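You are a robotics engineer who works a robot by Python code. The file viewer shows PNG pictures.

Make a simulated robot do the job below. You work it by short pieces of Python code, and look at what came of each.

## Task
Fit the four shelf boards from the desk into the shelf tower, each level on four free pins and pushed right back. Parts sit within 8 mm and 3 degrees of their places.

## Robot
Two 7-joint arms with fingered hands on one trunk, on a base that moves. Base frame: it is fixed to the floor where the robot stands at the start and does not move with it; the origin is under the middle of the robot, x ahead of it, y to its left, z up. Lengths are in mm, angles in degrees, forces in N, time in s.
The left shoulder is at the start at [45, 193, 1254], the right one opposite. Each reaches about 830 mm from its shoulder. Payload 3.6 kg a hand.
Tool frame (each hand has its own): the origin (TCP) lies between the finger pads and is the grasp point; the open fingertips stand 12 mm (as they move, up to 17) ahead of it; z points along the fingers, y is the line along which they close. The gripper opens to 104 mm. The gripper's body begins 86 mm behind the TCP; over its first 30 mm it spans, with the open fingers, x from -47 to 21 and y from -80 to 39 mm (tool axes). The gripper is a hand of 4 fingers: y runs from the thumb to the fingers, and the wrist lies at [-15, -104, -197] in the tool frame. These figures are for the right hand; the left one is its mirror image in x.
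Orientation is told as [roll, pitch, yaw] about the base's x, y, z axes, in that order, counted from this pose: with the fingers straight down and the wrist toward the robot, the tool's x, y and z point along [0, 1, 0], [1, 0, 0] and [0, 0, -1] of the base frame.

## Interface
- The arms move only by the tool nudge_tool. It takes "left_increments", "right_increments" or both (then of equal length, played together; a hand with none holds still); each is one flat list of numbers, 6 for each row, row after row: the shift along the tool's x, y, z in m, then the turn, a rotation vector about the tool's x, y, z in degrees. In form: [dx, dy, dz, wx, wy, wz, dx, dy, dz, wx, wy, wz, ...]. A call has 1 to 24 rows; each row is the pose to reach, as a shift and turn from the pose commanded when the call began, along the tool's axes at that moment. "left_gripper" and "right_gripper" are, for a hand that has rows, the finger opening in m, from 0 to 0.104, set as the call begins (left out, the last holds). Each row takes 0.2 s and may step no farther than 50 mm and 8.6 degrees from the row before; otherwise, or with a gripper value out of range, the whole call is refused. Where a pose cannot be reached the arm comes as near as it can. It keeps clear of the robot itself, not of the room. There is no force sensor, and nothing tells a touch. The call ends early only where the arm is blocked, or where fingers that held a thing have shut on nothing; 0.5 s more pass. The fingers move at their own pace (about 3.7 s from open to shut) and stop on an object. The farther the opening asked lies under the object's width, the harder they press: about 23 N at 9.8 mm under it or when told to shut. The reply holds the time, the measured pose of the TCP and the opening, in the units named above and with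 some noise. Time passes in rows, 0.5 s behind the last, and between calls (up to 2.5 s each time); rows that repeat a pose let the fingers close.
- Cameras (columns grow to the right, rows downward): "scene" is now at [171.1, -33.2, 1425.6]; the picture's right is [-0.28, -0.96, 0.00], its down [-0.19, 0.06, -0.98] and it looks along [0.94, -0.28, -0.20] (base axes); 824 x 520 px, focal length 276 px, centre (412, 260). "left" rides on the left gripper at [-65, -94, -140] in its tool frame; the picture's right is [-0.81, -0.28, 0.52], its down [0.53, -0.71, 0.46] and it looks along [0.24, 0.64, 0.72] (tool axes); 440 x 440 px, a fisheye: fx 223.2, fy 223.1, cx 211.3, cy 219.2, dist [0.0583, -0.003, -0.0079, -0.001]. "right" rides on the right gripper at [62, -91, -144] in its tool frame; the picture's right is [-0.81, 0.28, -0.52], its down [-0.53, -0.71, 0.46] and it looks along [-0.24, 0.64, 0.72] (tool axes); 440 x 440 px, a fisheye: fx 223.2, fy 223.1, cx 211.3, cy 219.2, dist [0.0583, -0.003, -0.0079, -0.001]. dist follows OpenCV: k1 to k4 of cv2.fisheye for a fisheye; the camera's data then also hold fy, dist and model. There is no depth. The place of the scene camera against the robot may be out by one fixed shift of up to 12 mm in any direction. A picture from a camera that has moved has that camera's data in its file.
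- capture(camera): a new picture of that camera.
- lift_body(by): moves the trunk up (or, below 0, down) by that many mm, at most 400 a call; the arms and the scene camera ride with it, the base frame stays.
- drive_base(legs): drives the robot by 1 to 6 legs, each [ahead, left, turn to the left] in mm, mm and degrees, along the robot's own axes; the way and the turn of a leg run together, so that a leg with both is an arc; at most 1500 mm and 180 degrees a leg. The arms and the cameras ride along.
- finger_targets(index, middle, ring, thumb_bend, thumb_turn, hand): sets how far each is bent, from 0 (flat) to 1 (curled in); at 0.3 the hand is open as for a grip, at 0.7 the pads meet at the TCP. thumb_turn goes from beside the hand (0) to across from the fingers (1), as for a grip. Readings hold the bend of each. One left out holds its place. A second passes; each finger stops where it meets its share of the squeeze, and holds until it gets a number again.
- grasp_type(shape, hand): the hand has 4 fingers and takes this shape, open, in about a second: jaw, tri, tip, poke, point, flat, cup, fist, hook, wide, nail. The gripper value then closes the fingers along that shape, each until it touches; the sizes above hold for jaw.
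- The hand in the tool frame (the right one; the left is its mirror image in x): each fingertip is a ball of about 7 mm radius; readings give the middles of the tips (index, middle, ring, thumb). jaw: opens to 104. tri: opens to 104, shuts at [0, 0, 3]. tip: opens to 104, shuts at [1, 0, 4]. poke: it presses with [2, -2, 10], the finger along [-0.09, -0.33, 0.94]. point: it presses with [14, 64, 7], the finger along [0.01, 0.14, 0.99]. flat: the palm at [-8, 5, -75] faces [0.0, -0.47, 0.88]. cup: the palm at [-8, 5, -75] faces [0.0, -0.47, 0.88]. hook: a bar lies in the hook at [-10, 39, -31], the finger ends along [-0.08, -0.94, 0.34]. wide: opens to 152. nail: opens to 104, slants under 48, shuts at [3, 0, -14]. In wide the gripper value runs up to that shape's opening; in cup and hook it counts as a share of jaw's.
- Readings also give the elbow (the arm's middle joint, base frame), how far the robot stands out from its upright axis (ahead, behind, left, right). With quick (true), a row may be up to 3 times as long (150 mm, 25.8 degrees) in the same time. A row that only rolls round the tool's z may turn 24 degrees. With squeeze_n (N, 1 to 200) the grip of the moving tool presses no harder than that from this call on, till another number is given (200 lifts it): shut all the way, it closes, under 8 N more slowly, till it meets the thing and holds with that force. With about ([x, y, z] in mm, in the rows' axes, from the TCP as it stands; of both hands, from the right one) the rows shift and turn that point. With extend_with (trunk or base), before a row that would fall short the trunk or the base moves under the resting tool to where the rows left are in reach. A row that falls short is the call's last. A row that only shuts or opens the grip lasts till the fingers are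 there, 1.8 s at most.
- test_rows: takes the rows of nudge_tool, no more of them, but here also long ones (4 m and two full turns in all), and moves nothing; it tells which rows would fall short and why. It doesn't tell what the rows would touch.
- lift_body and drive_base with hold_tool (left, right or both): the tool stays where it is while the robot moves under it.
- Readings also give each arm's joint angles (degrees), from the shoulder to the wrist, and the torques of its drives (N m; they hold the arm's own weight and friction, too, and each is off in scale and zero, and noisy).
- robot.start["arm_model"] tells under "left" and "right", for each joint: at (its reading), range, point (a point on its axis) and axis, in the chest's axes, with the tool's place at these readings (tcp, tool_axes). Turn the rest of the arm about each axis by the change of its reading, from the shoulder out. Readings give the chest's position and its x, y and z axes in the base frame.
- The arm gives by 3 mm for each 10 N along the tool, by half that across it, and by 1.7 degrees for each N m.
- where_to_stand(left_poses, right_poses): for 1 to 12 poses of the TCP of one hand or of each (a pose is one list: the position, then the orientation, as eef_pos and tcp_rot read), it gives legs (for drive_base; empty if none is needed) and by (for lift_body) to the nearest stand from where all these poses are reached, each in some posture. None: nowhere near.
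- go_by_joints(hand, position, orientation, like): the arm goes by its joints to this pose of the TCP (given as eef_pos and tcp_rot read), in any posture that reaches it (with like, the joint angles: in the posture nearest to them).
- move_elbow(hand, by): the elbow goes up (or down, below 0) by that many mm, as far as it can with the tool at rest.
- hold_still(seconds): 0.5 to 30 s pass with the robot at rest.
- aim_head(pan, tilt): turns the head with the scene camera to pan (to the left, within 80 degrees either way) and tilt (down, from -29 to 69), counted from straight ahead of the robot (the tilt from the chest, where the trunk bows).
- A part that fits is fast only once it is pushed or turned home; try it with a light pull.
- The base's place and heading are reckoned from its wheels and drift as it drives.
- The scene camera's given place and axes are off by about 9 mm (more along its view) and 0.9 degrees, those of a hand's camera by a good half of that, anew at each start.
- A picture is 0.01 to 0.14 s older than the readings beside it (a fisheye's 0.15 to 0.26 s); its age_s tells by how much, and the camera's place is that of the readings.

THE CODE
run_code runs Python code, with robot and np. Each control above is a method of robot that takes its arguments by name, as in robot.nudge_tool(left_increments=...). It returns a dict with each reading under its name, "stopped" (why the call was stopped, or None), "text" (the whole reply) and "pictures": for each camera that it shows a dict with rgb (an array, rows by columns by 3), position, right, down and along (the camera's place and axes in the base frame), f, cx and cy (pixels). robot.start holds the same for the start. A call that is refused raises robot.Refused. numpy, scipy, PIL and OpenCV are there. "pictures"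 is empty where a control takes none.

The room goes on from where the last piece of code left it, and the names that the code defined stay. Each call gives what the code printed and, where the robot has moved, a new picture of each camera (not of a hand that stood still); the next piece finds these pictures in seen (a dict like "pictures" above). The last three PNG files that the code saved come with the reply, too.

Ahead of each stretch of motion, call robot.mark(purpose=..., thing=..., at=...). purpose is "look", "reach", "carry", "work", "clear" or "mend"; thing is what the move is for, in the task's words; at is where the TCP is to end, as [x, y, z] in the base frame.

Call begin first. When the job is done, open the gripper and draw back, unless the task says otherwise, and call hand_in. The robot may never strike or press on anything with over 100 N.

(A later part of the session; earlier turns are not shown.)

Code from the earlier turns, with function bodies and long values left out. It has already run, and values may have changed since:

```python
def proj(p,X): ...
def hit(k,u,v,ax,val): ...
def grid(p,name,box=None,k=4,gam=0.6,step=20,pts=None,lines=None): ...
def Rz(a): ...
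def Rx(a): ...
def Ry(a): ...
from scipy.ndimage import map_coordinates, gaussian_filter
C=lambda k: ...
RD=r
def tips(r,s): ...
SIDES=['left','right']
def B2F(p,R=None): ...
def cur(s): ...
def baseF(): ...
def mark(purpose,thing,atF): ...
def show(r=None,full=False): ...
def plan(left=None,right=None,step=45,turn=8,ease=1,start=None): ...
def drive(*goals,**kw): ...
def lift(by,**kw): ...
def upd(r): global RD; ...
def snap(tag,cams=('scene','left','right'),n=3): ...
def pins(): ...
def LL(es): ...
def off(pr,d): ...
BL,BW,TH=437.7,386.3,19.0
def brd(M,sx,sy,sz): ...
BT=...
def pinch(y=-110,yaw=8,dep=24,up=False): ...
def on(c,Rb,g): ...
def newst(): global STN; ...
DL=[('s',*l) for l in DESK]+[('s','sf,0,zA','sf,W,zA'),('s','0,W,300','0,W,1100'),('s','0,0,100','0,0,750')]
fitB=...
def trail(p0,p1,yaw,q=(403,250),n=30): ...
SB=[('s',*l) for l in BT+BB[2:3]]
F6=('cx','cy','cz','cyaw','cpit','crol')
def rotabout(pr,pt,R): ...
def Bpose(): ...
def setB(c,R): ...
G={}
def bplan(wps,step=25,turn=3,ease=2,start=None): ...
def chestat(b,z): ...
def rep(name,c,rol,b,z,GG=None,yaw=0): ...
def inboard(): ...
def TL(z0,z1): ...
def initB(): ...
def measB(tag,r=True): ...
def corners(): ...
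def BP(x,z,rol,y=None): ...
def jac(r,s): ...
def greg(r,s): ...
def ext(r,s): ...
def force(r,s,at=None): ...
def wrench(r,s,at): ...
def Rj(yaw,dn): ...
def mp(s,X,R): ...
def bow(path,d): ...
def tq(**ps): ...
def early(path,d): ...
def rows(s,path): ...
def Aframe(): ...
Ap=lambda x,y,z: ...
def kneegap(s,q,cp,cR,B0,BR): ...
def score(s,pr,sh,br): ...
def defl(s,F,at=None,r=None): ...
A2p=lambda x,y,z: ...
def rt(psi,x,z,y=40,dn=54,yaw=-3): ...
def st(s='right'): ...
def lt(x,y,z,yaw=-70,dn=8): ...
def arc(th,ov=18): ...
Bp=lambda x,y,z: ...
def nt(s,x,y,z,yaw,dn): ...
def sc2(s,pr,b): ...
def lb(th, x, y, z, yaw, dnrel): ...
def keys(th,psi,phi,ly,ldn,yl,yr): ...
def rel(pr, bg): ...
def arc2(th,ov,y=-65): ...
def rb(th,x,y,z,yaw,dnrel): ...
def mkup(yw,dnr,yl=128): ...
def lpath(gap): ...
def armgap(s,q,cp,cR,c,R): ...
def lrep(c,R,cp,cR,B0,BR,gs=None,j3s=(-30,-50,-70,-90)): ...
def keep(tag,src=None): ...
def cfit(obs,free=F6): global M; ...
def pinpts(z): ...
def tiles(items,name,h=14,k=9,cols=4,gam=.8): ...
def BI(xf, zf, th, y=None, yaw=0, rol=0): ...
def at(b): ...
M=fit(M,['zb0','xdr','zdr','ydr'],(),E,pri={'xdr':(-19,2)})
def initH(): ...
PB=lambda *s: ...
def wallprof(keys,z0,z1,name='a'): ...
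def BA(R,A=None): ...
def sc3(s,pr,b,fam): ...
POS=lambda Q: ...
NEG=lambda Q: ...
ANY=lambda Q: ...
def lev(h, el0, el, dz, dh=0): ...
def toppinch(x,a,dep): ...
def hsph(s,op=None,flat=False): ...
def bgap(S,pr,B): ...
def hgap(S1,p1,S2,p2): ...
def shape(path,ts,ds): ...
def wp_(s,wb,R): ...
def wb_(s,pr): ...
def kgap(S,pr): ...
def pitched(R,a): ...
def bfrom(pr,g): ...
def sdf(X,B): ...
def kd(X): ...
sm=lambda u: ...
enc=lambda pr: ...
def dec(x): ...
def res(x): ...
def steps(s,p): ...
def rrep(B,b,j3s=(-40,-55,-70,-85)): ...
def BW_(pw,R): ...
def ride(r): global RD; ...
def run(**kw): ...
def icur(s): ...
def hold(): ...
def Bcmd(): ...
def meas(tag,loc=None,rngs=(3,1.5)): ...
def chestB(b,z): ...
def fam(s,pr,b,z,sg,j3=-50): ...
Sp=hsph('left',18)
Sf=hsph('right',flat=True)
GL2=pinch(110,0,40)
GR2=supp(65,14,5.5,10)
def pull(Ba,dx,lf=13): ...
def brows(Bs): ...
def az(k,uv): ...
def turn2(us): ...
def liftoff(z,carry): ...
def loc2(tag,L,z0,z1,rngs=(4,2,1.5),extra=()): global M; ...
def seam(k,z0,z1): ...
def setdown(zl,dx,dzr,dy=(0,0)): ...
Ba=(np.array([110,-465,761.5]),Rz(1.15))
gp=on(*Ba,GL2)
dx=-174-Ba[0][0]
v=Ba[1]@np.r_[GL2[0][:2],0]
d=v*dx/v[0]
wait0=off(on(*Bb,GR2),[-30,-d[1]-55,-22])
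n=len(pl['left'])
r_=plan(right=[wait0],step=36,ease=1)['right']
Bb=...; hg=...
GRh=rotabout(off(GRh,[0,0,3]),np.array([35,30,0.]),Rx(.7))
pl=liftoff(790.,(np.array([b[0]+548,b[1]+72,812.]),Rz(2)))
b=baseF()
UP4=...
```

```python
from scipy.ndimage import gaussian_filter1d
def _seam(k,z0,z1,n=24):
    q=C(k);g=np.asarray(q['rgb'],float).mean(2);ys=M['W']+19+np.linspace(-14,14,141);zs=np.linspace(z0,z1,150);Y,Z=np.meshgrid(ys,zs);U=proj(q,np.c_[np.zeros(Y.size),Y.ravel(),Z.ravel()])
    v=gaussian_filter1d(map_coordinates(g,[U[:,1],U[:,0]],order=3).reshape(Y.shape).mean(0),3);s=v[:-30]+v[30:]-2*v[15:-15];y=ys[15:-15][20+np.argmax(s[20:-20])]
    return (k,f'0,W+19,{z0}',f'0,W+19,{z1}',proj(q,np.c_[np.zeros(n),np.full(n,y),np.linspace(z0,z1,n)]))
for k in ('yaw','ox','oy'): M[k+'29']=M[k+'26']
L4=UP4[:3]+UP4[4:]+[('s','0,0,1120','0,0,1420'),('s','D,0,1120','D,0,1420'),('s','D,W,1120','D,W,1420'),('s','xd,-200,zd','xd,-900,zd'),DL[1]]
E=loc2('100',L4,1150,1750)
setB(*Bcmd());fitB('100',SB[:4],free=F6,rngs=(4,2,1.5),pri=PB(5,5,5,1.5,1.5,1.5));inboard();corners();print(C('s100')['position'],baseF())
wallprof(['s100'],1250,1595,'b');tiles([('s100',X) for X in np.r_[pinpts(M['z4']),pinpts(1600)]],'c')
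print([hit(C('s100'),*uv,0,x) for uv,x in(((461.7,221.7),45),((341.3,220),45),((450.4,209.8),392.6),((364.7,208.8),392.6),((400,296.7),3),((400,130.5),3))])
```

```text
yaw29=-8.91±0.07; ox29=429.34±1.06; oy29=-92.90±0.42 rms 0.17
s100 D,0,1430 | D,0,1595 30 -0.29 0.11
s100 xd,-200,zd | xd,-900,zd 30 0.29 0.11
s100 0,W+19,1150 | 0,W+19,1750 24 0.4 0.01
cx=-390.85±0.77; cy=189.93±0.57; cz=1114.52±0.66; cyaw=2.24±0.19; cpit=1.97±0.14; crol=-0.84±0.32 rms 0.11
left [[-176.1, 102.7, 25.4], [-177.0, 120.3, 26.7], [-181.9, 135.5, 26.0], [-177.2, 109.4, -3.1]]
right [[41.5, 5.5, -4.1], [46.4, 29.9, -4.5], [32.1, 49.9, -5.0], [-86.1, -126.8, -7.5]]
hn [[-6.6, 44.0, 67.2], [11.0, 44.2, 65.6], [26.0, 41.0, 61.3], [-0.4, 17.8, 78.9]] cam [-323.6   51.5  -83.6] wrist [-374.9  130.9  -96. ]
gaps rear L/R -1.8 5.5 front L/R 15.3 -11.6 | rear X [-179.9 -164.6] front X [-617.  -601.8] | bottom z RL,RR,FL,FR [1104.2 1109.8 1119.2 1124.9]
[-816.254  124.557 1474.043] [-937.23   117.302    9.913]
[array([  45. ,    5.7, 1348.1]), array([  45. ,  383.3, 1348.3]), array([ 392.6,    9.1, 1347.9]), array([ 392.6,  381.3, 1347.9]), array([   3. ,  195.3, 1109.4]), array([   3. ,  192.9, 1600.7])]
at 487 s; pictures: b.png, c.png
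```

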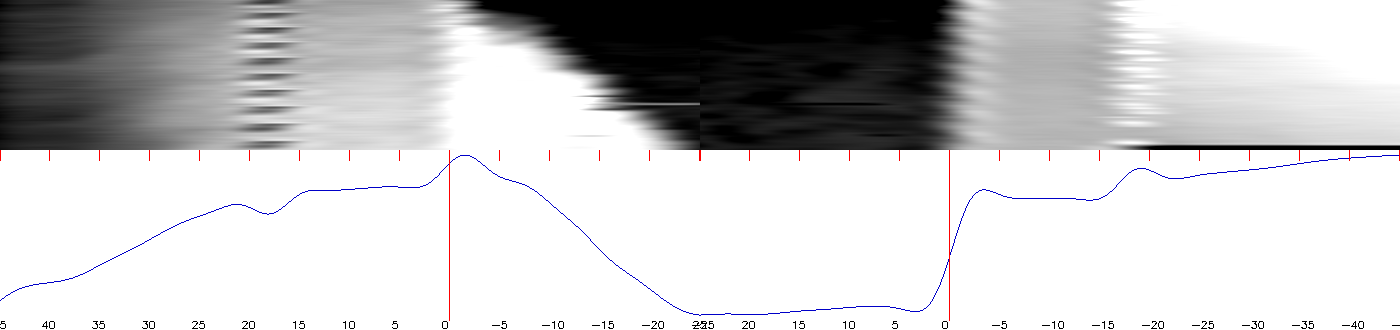

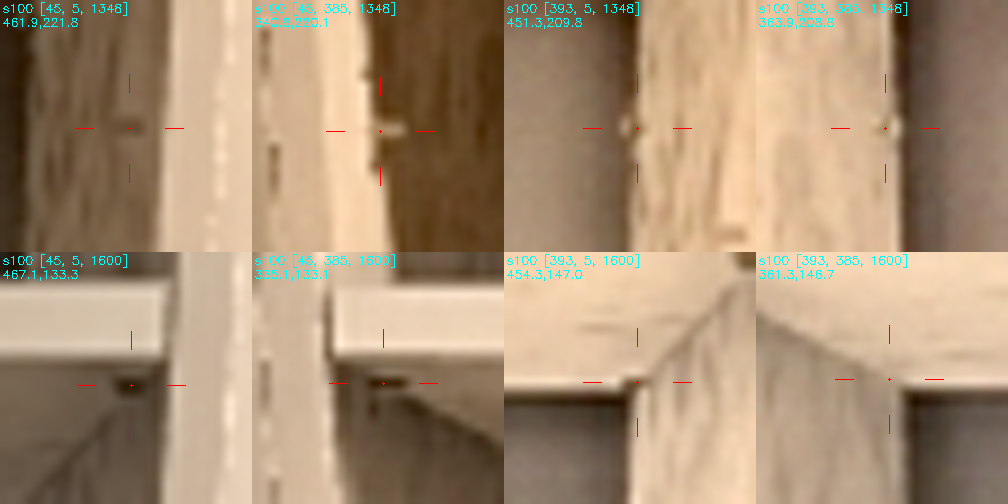

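```python
hold();G['left']=(G['left'][0],pinch(110,-1,40)[1])
pl=bplan([(np.array([-337,190,1200.]),Rz(2)@Ry(.5)),(np.array([-297,191,1290.]),Rz(2)@Ry(.5)),(np.array([-274,192,1387.]),Rz(2)@Ry(.5))],step=18,turn=1.5,ease=2);n=len(pl['left']);print(n,tq(**pl))
if tq(**pl)=='ok':
    p1=bplan([(np.array([-337,190,1200.]),Rz(2)@Ry(.5)),(np.array([-312,190.5,1255.]),Rz(2)@Ry(.5))],step=18,turn=1.5,ease=2)
    if run(**p1):
        show();E=meas('101',rngs=(4,2,1.5))
        c,R=Bpose();t_=(B2F(tips(RD,'right'))-c)@R
        if abs(M['cpit'])<3 and abs(M['crol'])<2.5 and t_[0,0]>30 and abs(t_[0,1]-7)<10:
            p2=bplan([(np.array([-297,191,1290.]),Rz(2)@Ry(.5)),(np.array([-274,192,1387.]),Rz(2)@Ry(.5))],step=18,turn=1.5,ease=2)
            if run(**p2):
                show();E=meas('102',rngs=(4,2,1.5));grid(C('s102'),'a',(250,120,570,320),4,gam=.7,step=50,lines=LL(BT))
```

```text
19 ok
t 489.6 stopped None base [-937.2  117.3    9.9] chest [-948.  114. 1310.] bow 8.6 travel [-530.0, 6.0] out [693.0, 260.0, 442.0, 300.0]
  left [-495.1  292.7 1268.9] err [ 0.5 -0.9  2.3] [ 0.2 -0.3  0.2] w 9.4 bend [0.65, 0.65, 0.67, 0.64, 1.0] elbow [-888.  496. 1070.] 
      q [28.1, 37.2, -40.8, 130.5, -74.3, -44.9, 92.4] tq [9.22, 4.63, 6.15, 5.49, -0.89, -0.53, 0.0]
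  right [-353.7  187.6 1320.5] err [ 0.1 -0.7  0.6] [ 0.2  0.4 -0.1] w 168.9 bend [0.0, 0.0, 0.0, 0.0, 0.0] elbow [-683.  -72. 1079.] 
      q [47.5, 10.4, -42.1, 92.9, -74.3, -35.1, -92.4] tq [26.96, -3.02, 9.93, 12.03, -3.4, -0.35, -0.62]
  ! left joints allow a turn about the tool's z of [280.0, -90.0]
  ! right joints allow a turn about the tool's z of [30.0, -90.0]
cx=-312.12±1.17; cy=188.47±0.70; cz=1260.72±0.47; cyaw=1.83±0.22; cpit=-0.87±0.11; crol=-0.49±0.23 rms 0.17
left [[-174.2, 103.2, 24.0], [-175.3, 120.8, 25.2], [-180.0, 136.1, 24.7], [-176.7, 109.7, -4.5]]
right [[40.4, 5.4, -4.7], [45.4, 30.2, -5.5], [31.1, 49.8, -5.2], [-87.6, -126.6, -8.3]]
hn [[-6.6, 44.0, 67.2], [11.0, 44.2, 65.6], [26.3, 41.3, 61.7], [-0.4, 17.8, 78.9]] cam [-325.7   49.6  -78.2] wrist [-378.5  128.4  -88.6]
gaps rear L/R 1.3 2.4 front L/R 15.3 -11.6 | rear X [-99.6 -87.3] front X [-537.  -524.7] | bottom z RL,RR,FL,FR [1262.4 1265.7 1255.8 1259. ]
t 491.9 stopped None base [-937.2  117.3    9.9] chest [-948.  114. 1310.] bow 8.6 travel [-530.0, 6.0] out [729.0, 260.0, 431.0, 307.0]
  left [-457.8  295.8 1402.5] err [-0.2  0.7  3.9] [ 0.4 -0.2  0.2] w 9.3 bend [0.65, 0.65, 0.67, 0.64, 1.0] elbow [-791.  504. 1135.] 
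      q [53.3, 34.8, -39.2, 130.0, -39.3, -49.7, 69.5] tq [13.54, 3.77, 7.39, 3.59, -1.14, -0.16, 0.04]
  right [-313.4  190.2 1452.3] err [2.4 0.5 0.4] [ 0.5  0.6 -0.3] w 168.9 bend [0.0, 0.0, 0.0, 0.0, 0.0] elbow [-615.  -63. 1169.] 
      q [67.9, 11.3, -43.7, 88.9, -46.7, -38.6, -108.6] tq [29.3, -0.74, 11.52, 9.27, -3.3, 1.07, -0.66]
  ! left joints allow a turn about the tool's z of [110.0, -90.0]
  ! right joints allow a turn about the tool's z of [120.0, -90.0]
cx=-271.85±3.38; cy=189.70±1.70; cz=1392.81±0.40; cyaw=1.99±0.46; cpit=-0.95±0.11; crol=-0.45±0.18 rms 0.2
left [[-176.1, 107.2, 24.8], [-177.8, 123.2, 27.0], [-182.5, 138.5, 26.5], [-179.3, 112.2, -2.8]]
right [[39.7, 8.9, -5.4], [45.4, 31.7, -6.0], [31.2, 51.3, -5.5], [-87.8, -123.9, -8.5]]
hn [[-5.0, 43.5, 68.3], [11.0, 44.2, 65.6], [26.3, 41.3, 61.7], [-0.4, 17.8, 78.9]] cam [-328.8   52.7  -76.1] wrist [-381.4  131.6  -86.2]
gaps rear L/R -0.5 4.2 front L/R 14.7 -10.9 | rear X [-59.8 -46.5] front X [-497.2 -483.9] | bottom z RL,RR,FL,FR [1394.9 1397.9 1387.7 1390.7]
at 492 s; pictures: scene, right, left, a.png
```

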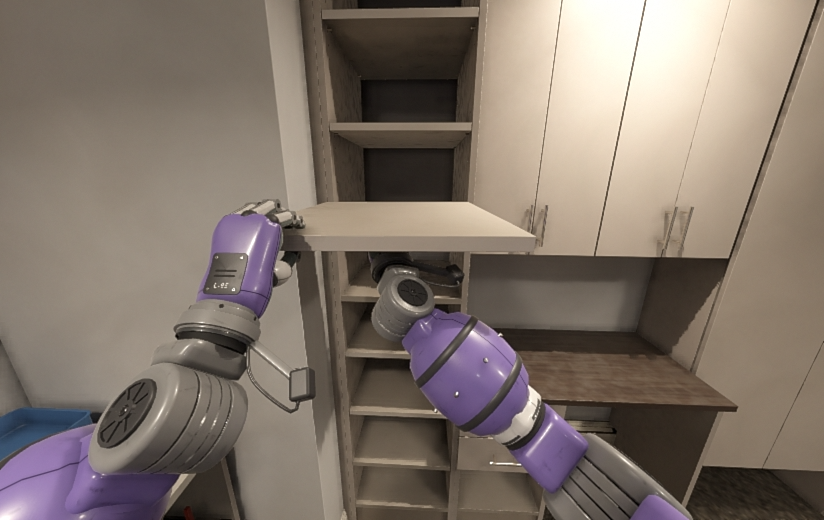

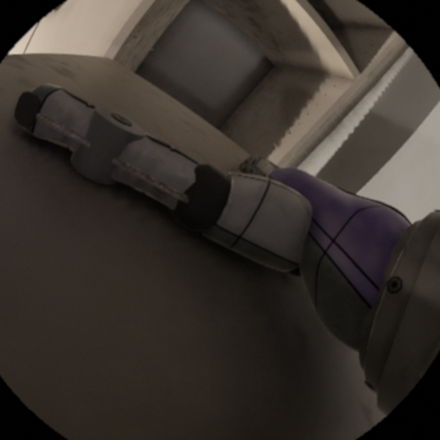

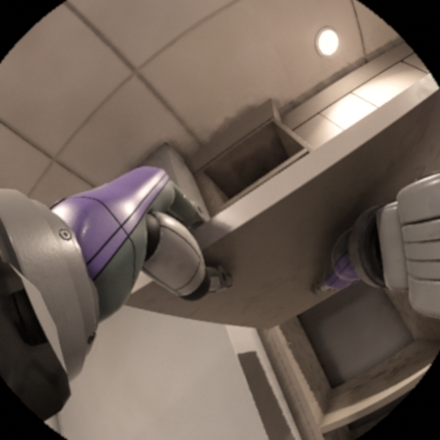

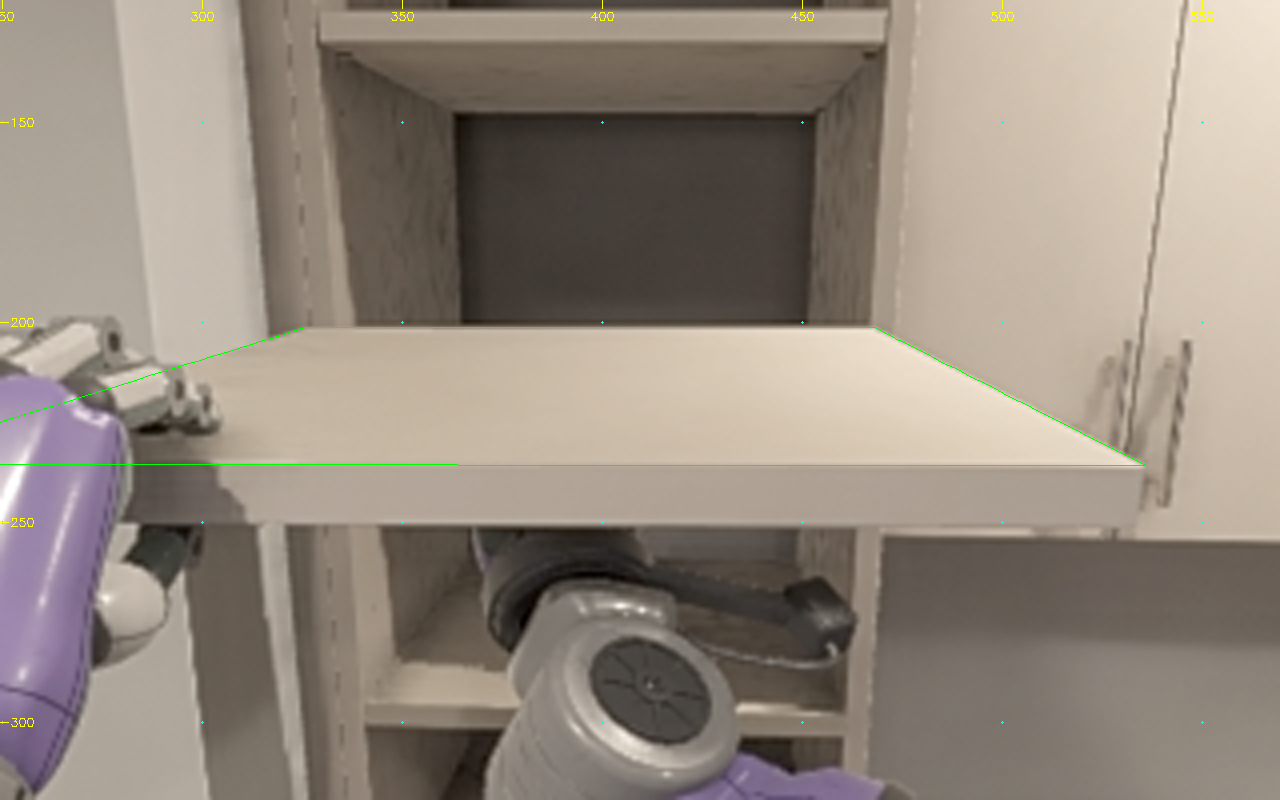

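```python
SB4=SB+[('s','brd(M,-1,-1,0)','brd(M,-1,-1,1)')]
def meas4(tag):
    snap(tag,cams=('scene',));c,R=Bcmd();setB(B2F(RD['left_eef_pos'])-R@[-180,109.7,12.7],R);E=fitB(tag,SB4,free=F6,rngs=(4,2,1.5),pri=PB(2,2,4,1,1.5,1.5));inboard();corners();return E
E=meas4('102');hold()
zi=1390;pi_=0.3
pl=bplan([BI(-24,zi,pi_,y=203,yaw=2.8),BI(-5,zi,pi_,y=203,yaw=3.5),BI(-1,zi,pi_,y=193.5,yaw=3.5)],step=10,turn=1,ease=1)
F0=[force(RD,s) for s in SIDES]
if abs(M['cy']-190.5)<3 and abs(M['cyaw']-2)<.6 and tq(**pl)=='ok' and run(**pl):
    E=meas4('103');print([force(RD,s)-f for s,f in zip(SIDES,F0)])
    tiles([('s103',brd(M,1,sy,1)) for sy in(1,-1)],'a',h=24,k=10,cols=2)
```

```text
cx=-274.06±1.71; cy=190.38±0.81; cz=1393.14±0.31; cyaw=1.70±0.31; cpit=-0.86±0.09; crol=-0.43±0.10 rms 0.23
left [[-174.5, 105.6, 24.1], [-176.3, 121.6, 26.3], [-181.0, 136.9, 25.8], [-177.7, 110.6, -3.4]]
right [[41.8, 8.3, -5.7], [47.4, 31.2, -6.3], [33.2, 50.7, -5.8], [-85.0, -125.1, -9.0]]
hn [[-5.0, 43.5, 68.3], [11.0, 44.2, 65.6], [26.3, 41.3, 61.7], [-0.4, 17.8, 78.9]] cam [-326.7   50.3  -77. ] wrist [-379.7  129.   -87.2]
gaps rear L/R -0.1 3.8 front L/R 12.9 -9.2 | rear X [-61.1 -49.6] front X [-498.5 -487.1] | bottom z RL,RR,FL,FR [1395.  1397.9 1388.4 1391.3]
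cx=-221.08±1.93; cy=181.28±0.92; cz=1390.82±0.34; cyaw=3.61±0.39; cpit=0.57±0.09; crol=0.48±0.11 rms 0.2
left [[-173.7, 103.3, 22.4], [-175.0, 120.7, 23.4], [-179.7, 136.0, 22.7], [-176.3, 109.4, -6.3]]
right [[42.7, 7.2, -7.1], [48.3, 30.0, -7.9], [34.0, 49.5, -7.7], [-83.9, -126.5, -10.0]]
hn [[-6.4, 44.1, 67.3], [11.0, 44.2, 65.6], [26.3, 41.3, 61.7], [-0.4, 17.8, 78.9]] cam [-325.    48.4  -80. ] wrist [-377.9  126.9  -91.3]
gaps rear L/R 2.1 2.1 front L/R 29.7 -25.4 | rear X [-14.8   9.5] front X [-451.6 -427.4] | bottom z RL,RR,FL,FR [1390.3 1387.  1394.6 1391.4]
[array([-1.6, -0.4, -0.8]), array([-3. , -1.6, -1.4])]
at 494 s; pictures: scene, right, left, a.png
```

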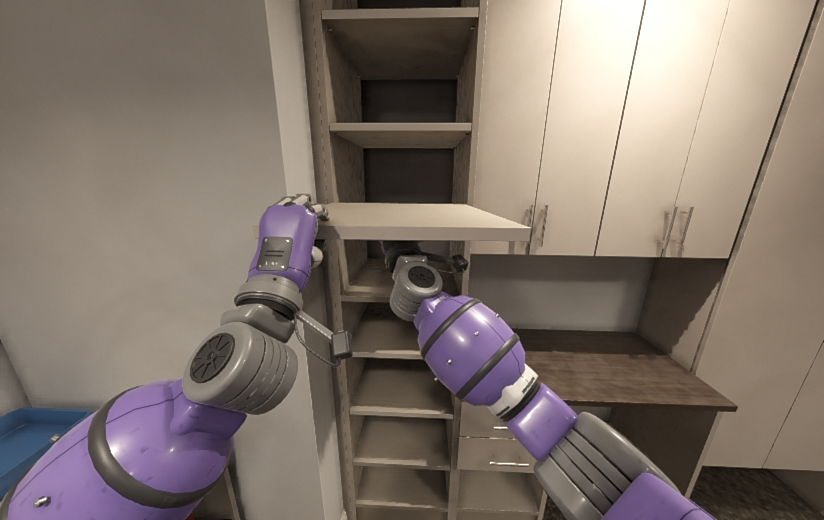

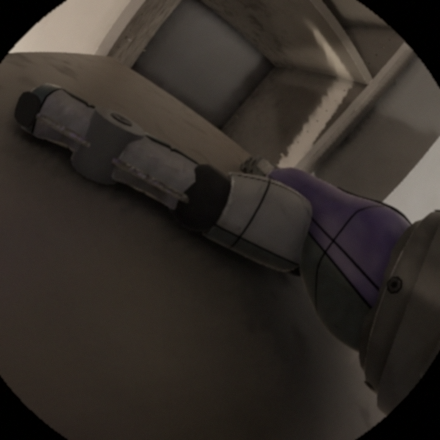

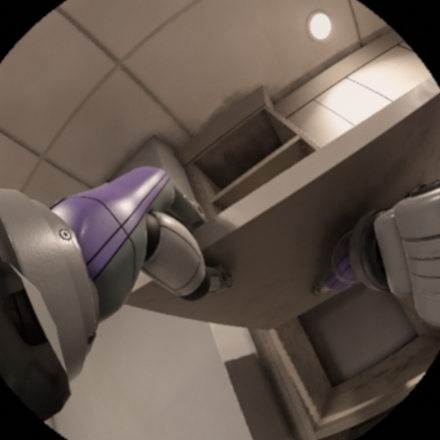

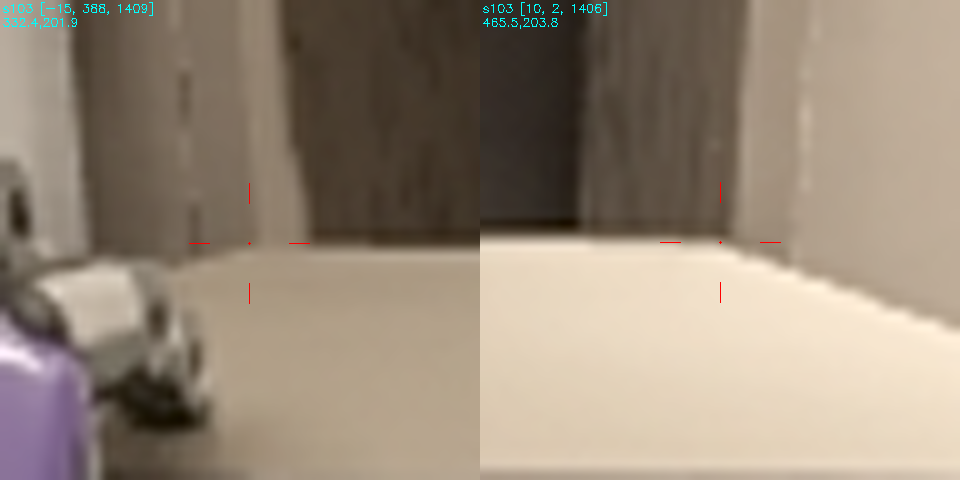

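```python
pl=brows([BI(x,zi,pi_,y=y,yaw=w) for x,y,w in((0,189.5,3.3),(1,188.5,2.5),(4,189,1.6),(10,190.5,.8),(17,192.5,.2),(22,194,0))])
if tq(**pl)=='ok' and run(**pl):
    show();E=meas4('104');print([force(RD,s)-f for s,f in zip(SIDES,F0)]);snap('104',cams=('left','right'))
    tiles([('s104',brd(M,1,sy,1)) for sy in(1,-1)]+[('l104',brd(M,1,1,0)),('r104',brd(M,1,-1,0))],'a',h=24,k=10,cols=2)
```

```text
t 495.6 stopped None base [-937.2  117.3    9.9] chest [-948.  114. 1310.] bow 8.5 travel [-530.0, 6.0] out [808.0, 260.0, 405.0, 268.0]
  left [-376.3  303.9 1404.2] err [ 0.7 -0.2  3.1] [ 0.2 -0.1  0.3] w 9.4 bend [0.65, 0.65, 0.67, 0.64, 1.0] elbow [-760.  485. 1146.] 
      q [59.6, 29.7, -39.3, 111.5, -40.5, -38.2, 75.3] tq [16.61, 4.96, 8.03, 4.49, -0.9, -0.4, 0.02]
  right [-234.1  195.1 1447.9] err [ 3.3  0.9 -2.9] [ 0.5  0.7 -0.2] w 169.4 bend [0.0, 0.0, 0.0, 0.0, 0.0] elbow [-604.  -21. 1202.] 
      q [74.9, 3.4, -39.1, 62.8, -63.0, -27.3, -92.0] tq [32.85, 0.14, 9.13, 10.96, -2.6, -0.38, -0.73]
  ! left joints allow a turn about the tool's z of [310.0, -180.0]
  ! right joints allow a turn about the tool's z of [80.0, -40.0]
cx=-196.01±1.87; cy=195.07±0.96; cz=1390.01±0.33; cyaw=0.24±0.34; cpit=0.59±0.09; crol=0.39±0.11 rms 0.16
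left [[-174.6, 103.1, 23.9], [-175.9, 120.5, 24.8], [-180.0, 136.4, 25.3], [-177.2, 109.3, -4.8]]
right [[41.3, 8.5, -7.3], [48.0, 30.0, -7.9], [32.8, 50.4, -6.5], [-86.1, -125.4, -10.7]]
hn [[-6.4, 44.1, 67.3], [11.0, 44.2, 65.6], [26.8, 42.5, 61.7], [-0.4, 17.8, 78.9]] cam [-326.2   48.5  -78.1] wrist [-379.   127.1  -89.3]
gaps rear L/R 0.8 2.7 front L/R 2.7 0.9 | rear X [22.  23.6] front X [-415.6 -414.1] | bottom z RL,RR,FL,FR [1389.1 1386.4 1393.6 1390.9]
[array([-2.2,  0.8, -1. ]), array([-0.7, -0.7, -0.6])]
at 496 s; pictures: scene, right, left, a.png
```

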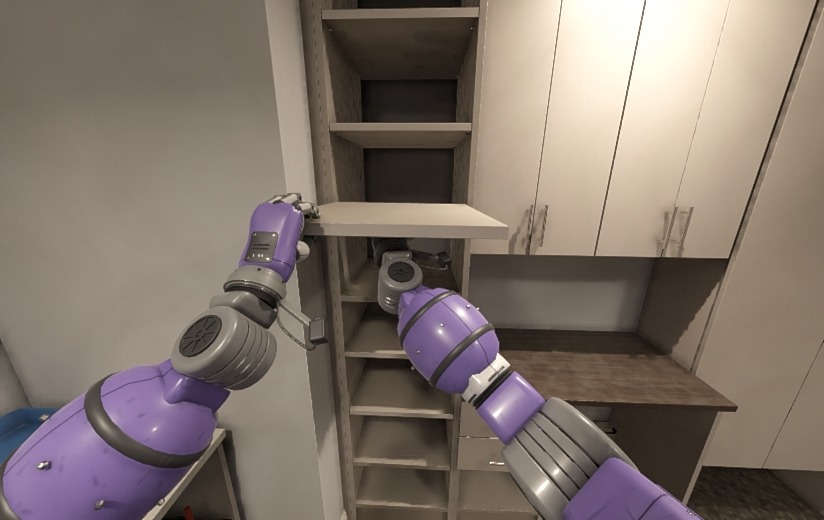

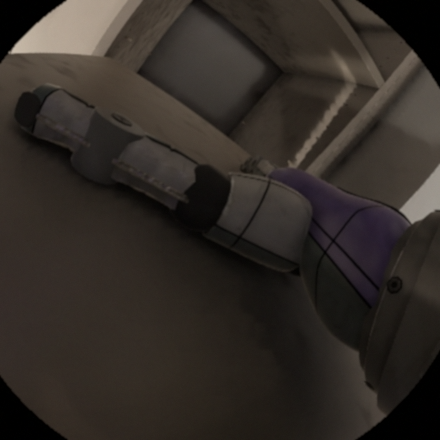

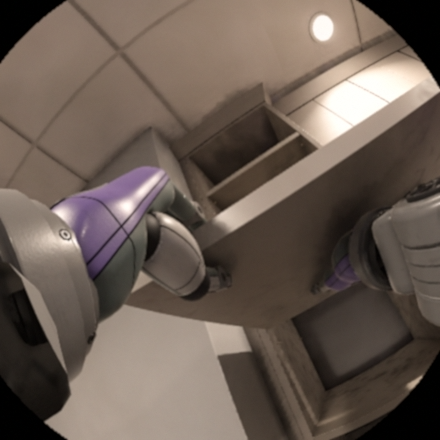

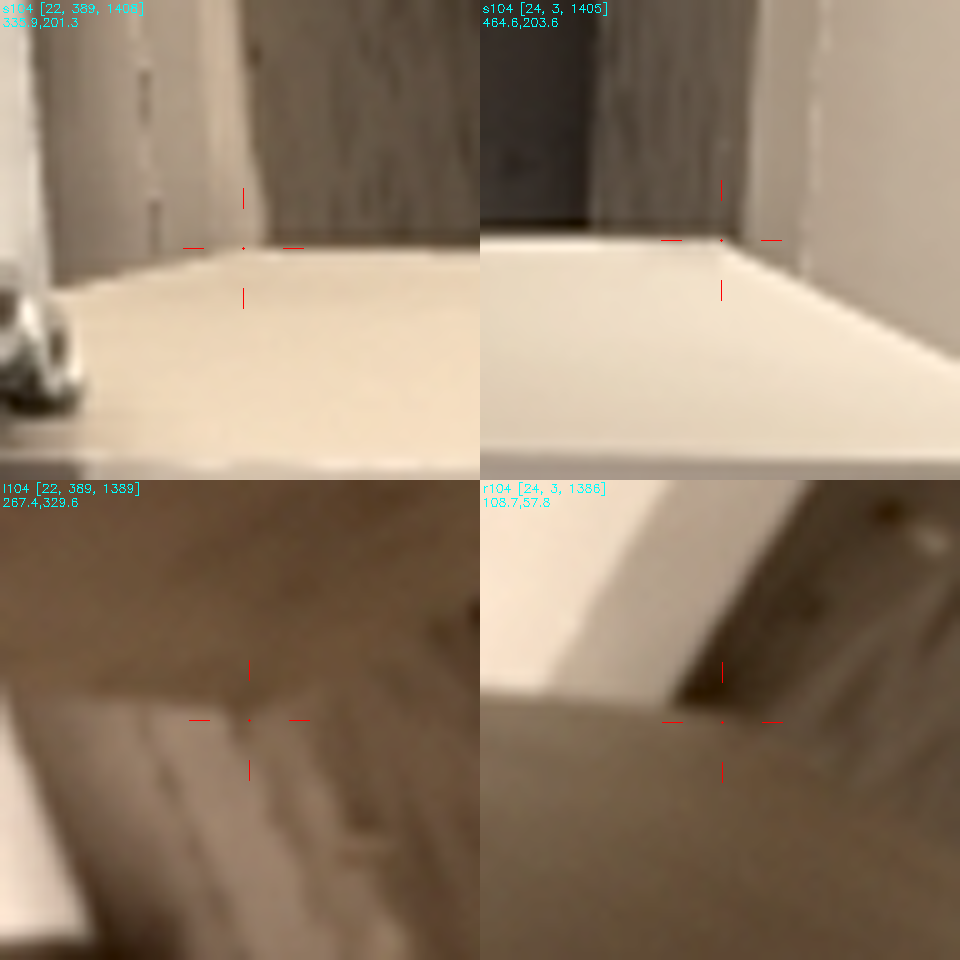

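```python
L5=UP4[:3]+UP4[4:]+[('s','D,0,1640','D,0,1840'),('s','D,W,1640','D,W,1840')]
b=baseF();F0=[force(RD,s) for s in SIDES]
if drive([b[0]+110,b[1]-.5,b[2]]):
    newst();snap('105',cams=('scene',));loc2('105',L5,1450,1800,rngs=(3,2,1.5));E=meas4('105');print([force(RD,s)-f for s,f in zip(SIDES,F0)],baseF())
    c,R=Bpose();t_=(B2F(tips(RD,'right'))-c)@R;xf=M['cx']+BL/2
    if abs(xf-133)<9 and abs(M['cyaw'])<.9 and brd(M,1,0,0)[2]>1372 and abs(t_[0,0]-41)<7:
        b=baseF();drive([b[0]+417-xf,b[1]+(195-M['cy'])*.6,b[2]]);show()
        newst();snap('106');E=loc2('106',L5[:4],1450,1700,rngs=(3,2,1.5));print([force(RD,s)-f for s,f in zip(SIDES,F0)]);print(baseF(),Bcmd()[0],B2F(RD['left_eef_pos']))
        setB(*Bcmd());grid(C('s106'),'a',(150,50,650,400),3,gam=.7,step=50,lines=LL(BT),pts=pinpts(M['z4']))
```

```text
yaw30=-8.79±0.09; ox30=432.75±1.50; oy30=-95.22±0.56 rms 0.11
cx=-89.59±1.87; cy=196.00±0.95; cz=1390.42±0.33; cyaw=0.07±0.34; cpit=0.53±0.09; crol=0.35±0.11 rms 0.16
left [[-174.3, 103.3, 23.1], [-175.6, 120.7, 24.1], [-180.0, 135.8, 24.0], [-177.0, 109.5, -5.5]]
right [[41.2, 9.0, -6.3], [47.9, 30.6, -7.0], [32.7, 50.9, -5.5], [-86.0, -125.1, -9.6]]
hn [[-6.4, 44.1, 67.3], [11.0, 44.2, 65.6], [26.0, 41.8, 61.7], [-0.4, 17.8, 78.9]] cam [-326.3   49.3  -78.5] wrist [-379.1  128.   -89.3]
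gaps rear L/R 0.5 3.0 front L/R 1.1 2.5 | rear X [129.  129.5] front X [-308.7 -308.2] | bottom z RL,RR,FL,FR [1389.5 1387.2 1393.6 1391.3]
[array([-0.7, -0.8, -0.4]), array([-0.4,  0.2, -0.6])] [-832.773  119.372    9.889]
t 499.9 stopped None base [-541.8  117.5    9.8] chest [-552.  118. 1310.] bow 8.5 travel [-530.0, 6.0] out [811.0, 260.0, 405.0, 266.0]
  left [  22.5  303.  1404.5] err [0. 0. 0.] [0. 0. 0.] w 9.9 bend [0.65, 0.65, 0.66, 0.63, 1.0] elbow [-360.  487. 1151.] 
      q [60.0, 29.8, -39.4, 111.2, -40.0, -37.9, 75.1] tq [16.56, 3.21, 7.49, 4.47, -0.99, 0.03, -0.01]
  right [ 167.1  196.5 1446.2] err [0. 0. 0.] [0. 0. 0.] w 169.3 bend [0.0, 0.0, 0.0, 0.0, 0.0] elbow [-211.  -21. 1206.] 
      q [75.1, 3.1, -39.1, 61.9, -62.8, -27.1, -91.9] tq [32.46, -1.16, 7.85, 11.35, -2.74, 0.03, -0.6]
yaw31=-8.80±0.09; ox31=429.94±0.81; oy31=-95.96±0.47 rms 0.07
[array([ 1.4, -1.8,  1.6]), array([-2.8,  1.2, -1.5])]
[-539.125  118.592    9.799] [ 203.926  193.37  1390.99 ] [  25.126  304.186 1404.5  ]
at 500 s; pictures: scene, right, left, a.png
```

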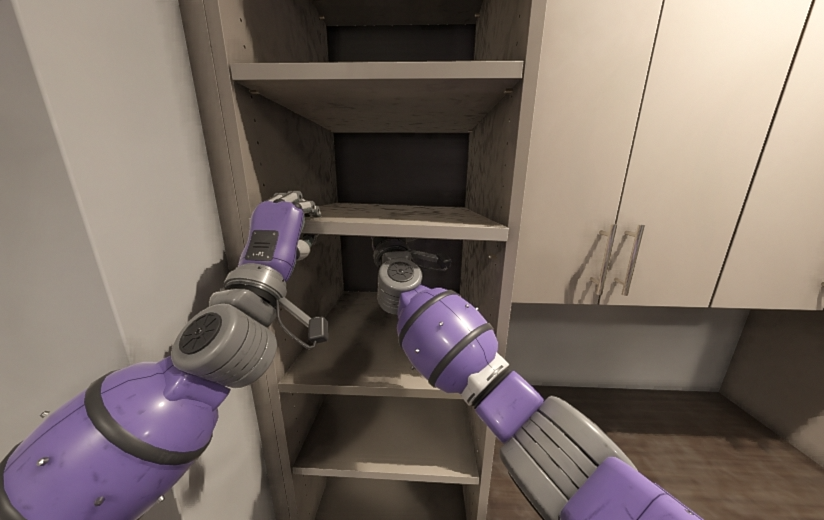

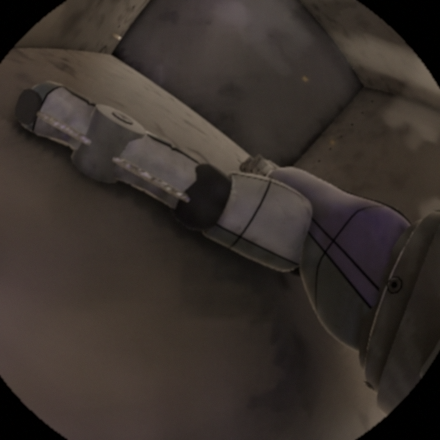

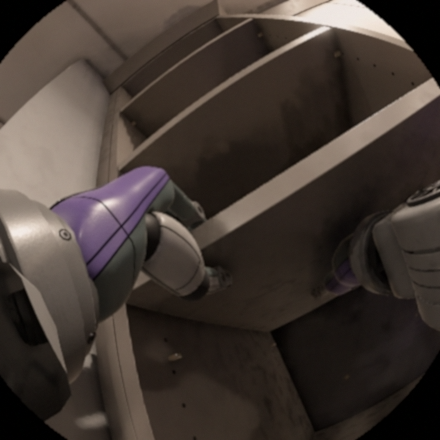

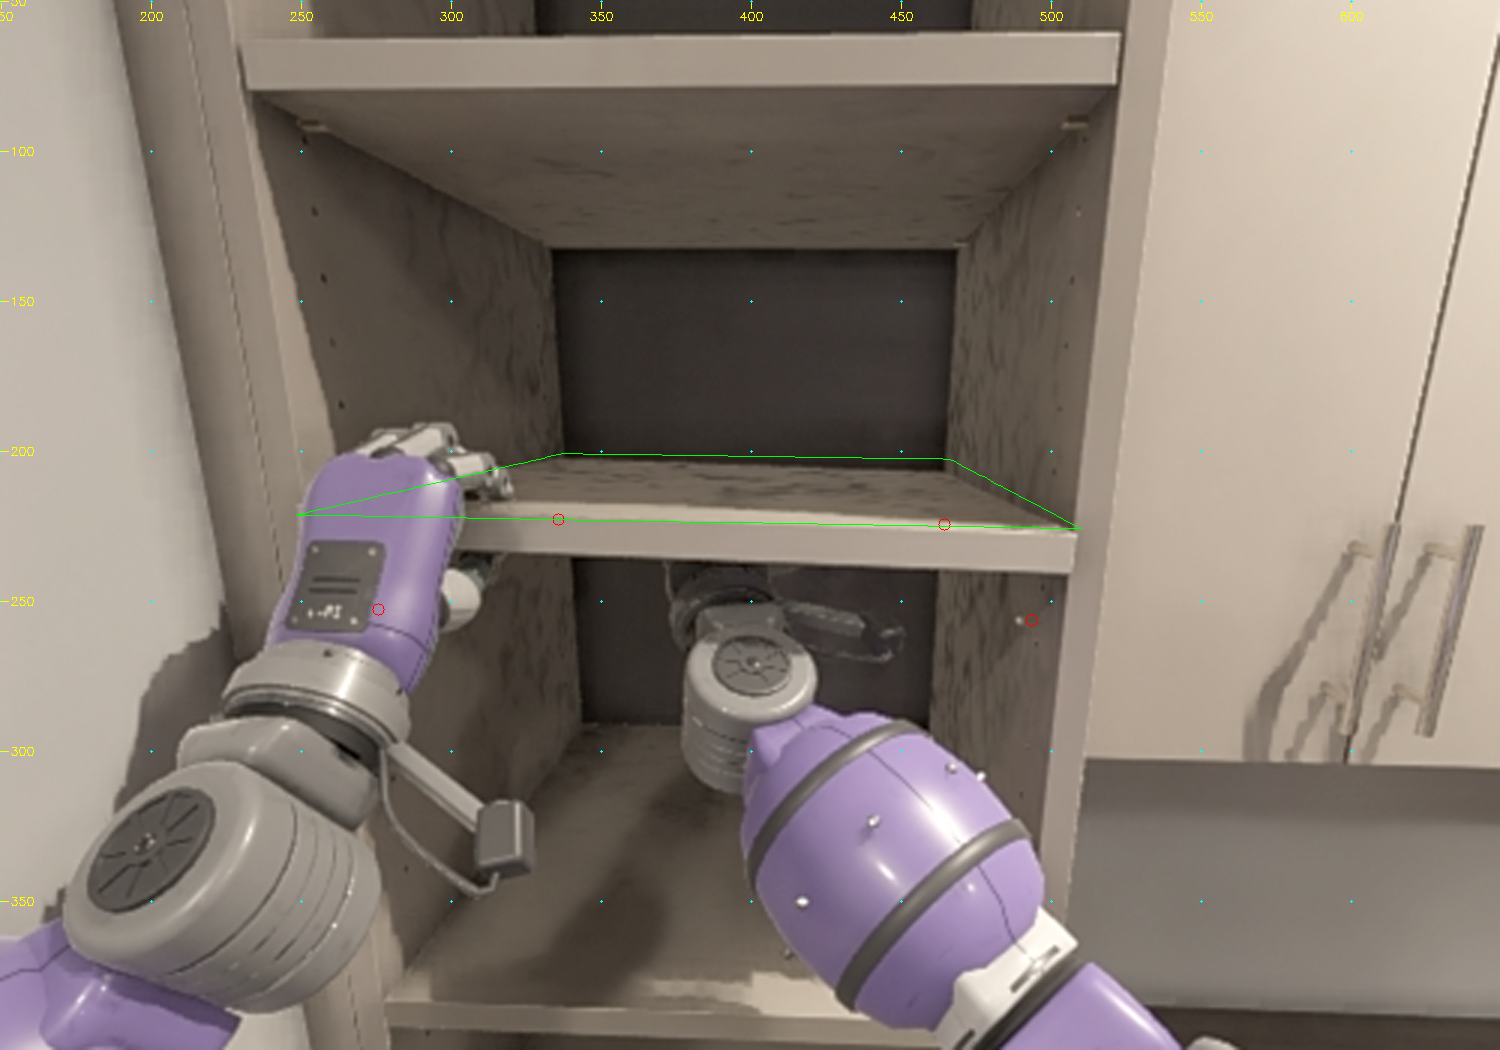

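```python
pl=setdown(1358.5,2,-44,(0,0))
if tq(**pl)=='ok' and run(**pl):
    show(full=True);print([force(RD,s) for s in SIDES]);snap('107')
    grid(C('l107'),'a',(100,180,440,440),3,gam=.5,step=50);grid(C('r107'),'b',(0,0,440,260),3,gam=.5,step=50)
```

```text
[  24.387  304.402 1401.391] [ 166.467  196.765 1449.092]
t 502.1 stopped None base [-538.8  118.5    9.8] chest [-551.  118. 1310.] bow 8.4 travel [-530.0, 6.0] out [799.0, 260.0, 386.0, 275.0]
  left [  26.3  306.1 1359.7] err [-0.   1.7  1.2] [ 0.3 -0.1 -0.1] w 10.0 bend [0.64, 0.65, 0.66, 0.64, 1.0] elbow [-377.  464. 1111.] 
      q [50.3, 25.8, -35.0, 108.9, -55.4, -31.2, 83.8] tq [14.44, 3.67, 5.29, 4.28, -0.23, -0.09, 0.03]
      tips [[-4.6, 14.0, 4.5], [11.5, 13.7, 3.9], [27.8, 13.3, -0.9], [0.7, -14.6, 3.1]] 
      F [[30.7, 301.3, 1373.7], [30.4, 317.5, 1373.5], [26.0, 333.8, 1373.1], [29.5, 306.8, 1345.1]]
  right [ 159.   196.  1374.3] err [-1.5 -0.8 -0.8] [-0.1  0.2 -0.1] w 167.2 bend [0.0, 0.01, 0.0, 0.04, 0.0] elbow [-225.  -26. 1166.] 
      q [67.5, 4.7, -41.8, 63.3, -77.4, -29.2, -78.1] tq [18.01, -0.67, 3.5, 4.7, -0.58, -0.25, -0.07]
      tips [[11.7, 95.8, -24.3], [-11.1, 106.4, -18.4], [-33.1, 97.6, -23.5], [106.6, -45.5, -89.1]] 
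      F [[237.7, 201.9, 1313.8], [243.7, 227.0, 1313.9], [228.3, 245.7, 1311.9], [111.4, 70.8, 1315.8]]
  ! left joints allow a turn about the tool's z of [310.0, -90.0]
  ! right joints allow a turn about the tool's z of [20.0, -40.0]
[array([-1.4,  0.4, -2. ]), array([-2.2, -1.4, -0.4])]
at 502 s; pictures: scene, right, left, a.png, b.png
```

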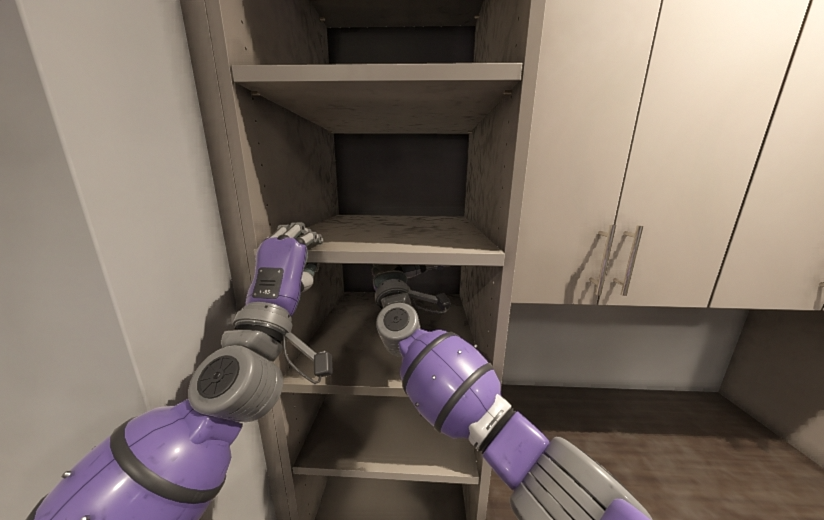

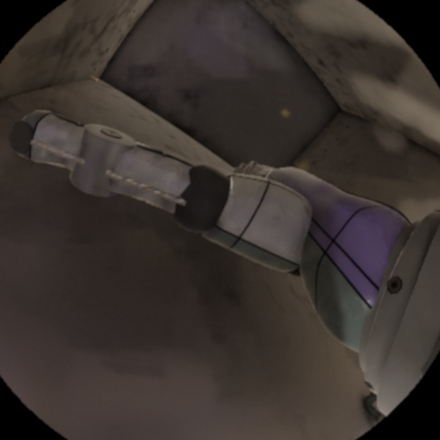

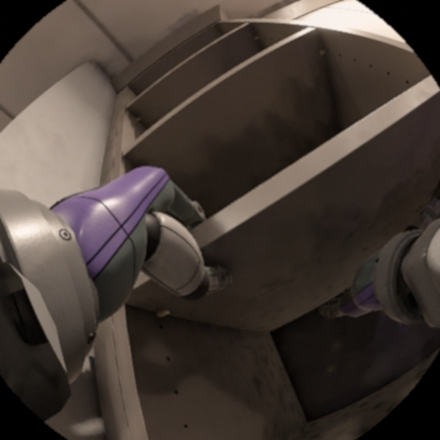

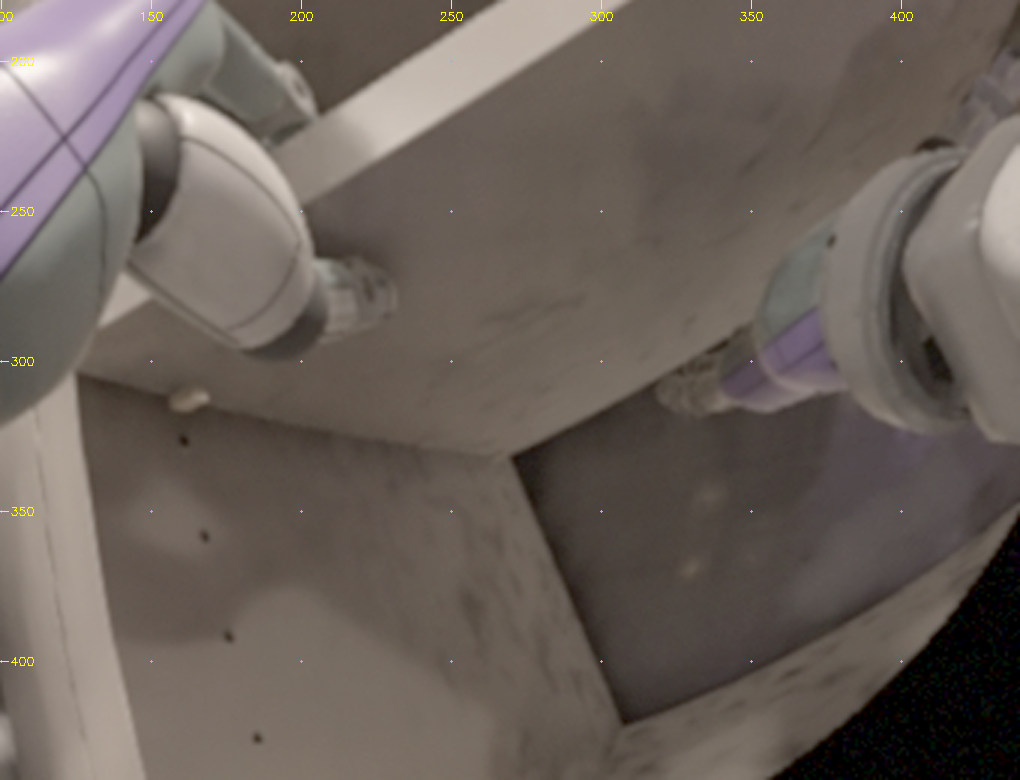

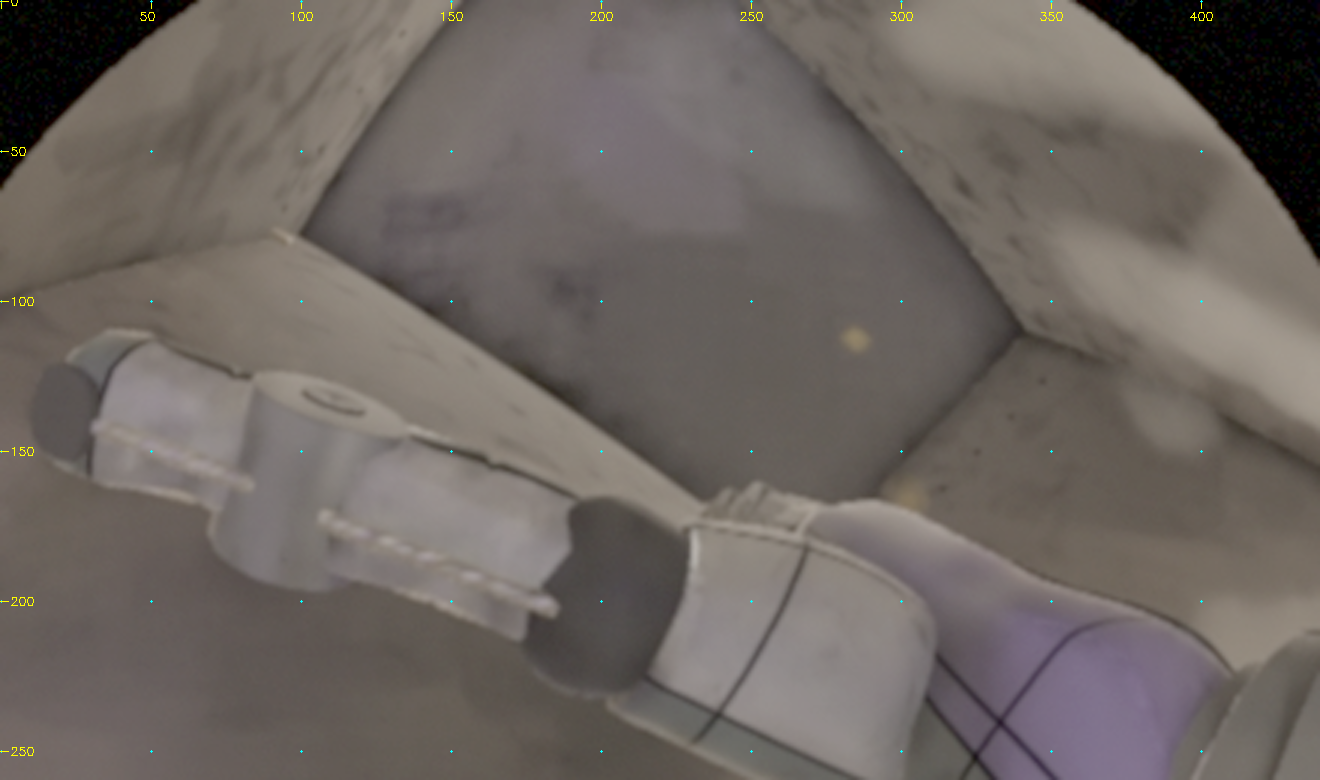

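```python
lc=cur('left');x0=B2F(RD['left_eef_pos'])[0]
pl=plan(left=[off(lc,[27,0,-1])],step=7,ease=1)
mark('work','shelf board 4',pl['left'][-1][0]-[8,0,0])
if tq(**pl)=='ok' and run(**pl):
    show(full=True);print(B2F(RD['left_eef_pos'])[0]-x0,[force(RD,s) for s in SIDES]);snap('108')
    grid(C('s108'),'a',(200,40,580,320),3,gam=.6,step=50);grid(C('l108'),'c',(100,180,440,440),3,gam=.5,step=50)
```

```text
t 503.4 stopped None base [-538.8  118.6    9.8] chest [-554.  118. 1312.] bow 8.3 travel [-530.0, 6.0] out [797.0, 260.0, 376.0, 274.0]
  left [  44.5  306.2 1360.5] err [-8.8  1.8  3. ] [ 0.2 -0.1 -0.3] w 10.7 bend [0.65, 0.65, 0.66, 0.63, 1.0] elbow [-367.  456. 1114.] 
      q [52.3, 23.5, -35.1, 103.4, -58.9, -28.8, 87.1] tq [16.7, 2.83, 5.78, 1.73, 0.0, -0.24, -0.09]
      tips [[-4.6, 14.0, 4.5], [12.1, 14.4, 3.9], [27.8, 13.3, -0.9], [0.7, -14.6, 3.1]] 
      F [[48.9, 301.4, 1374.5], [48.7, 318.1, 1374.9], [44.3, 334.0, 1373.9], [47.7, 306.9, 1345.9]]
  right [ 154.8  196.  1377.4] err [-5.7 -0.7  2.3] [-0.1 -0.  -0.1] w 166.9 bend [0.0, 0.0, 0.0, 0.05, 0.0] elbow [-225.  -26. 1166.] 
      q [67.5, 4.8, -41.7, 63.5, -77.3, -29.1, -78.3] tq [17.34, -1.15, 3.43, 5.08, -0.52, -0.23, -0.07]
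      tips [[11.7, 95.8, -24.3], [-11.1, 106.4, -18.4], [-33.1, 97.6, -23.5], [107.4, -44.2, -89.4]] 
      F [[233.8, 202.0, 1317.2], [239.7, 227.1, 1317.3], [224.4, 245.8, 1315.3], [108.6, 70.3, 1317.9]]
  ! left joints allow a turn about the tool's z of [310.0, -90.0]
18.201174503161628 [array([12.5, -0.3,  2.1]), array([-3. , -1.5, -1.2])]
at 503 s; pictures: scene, right, left, a.png, c.png
```

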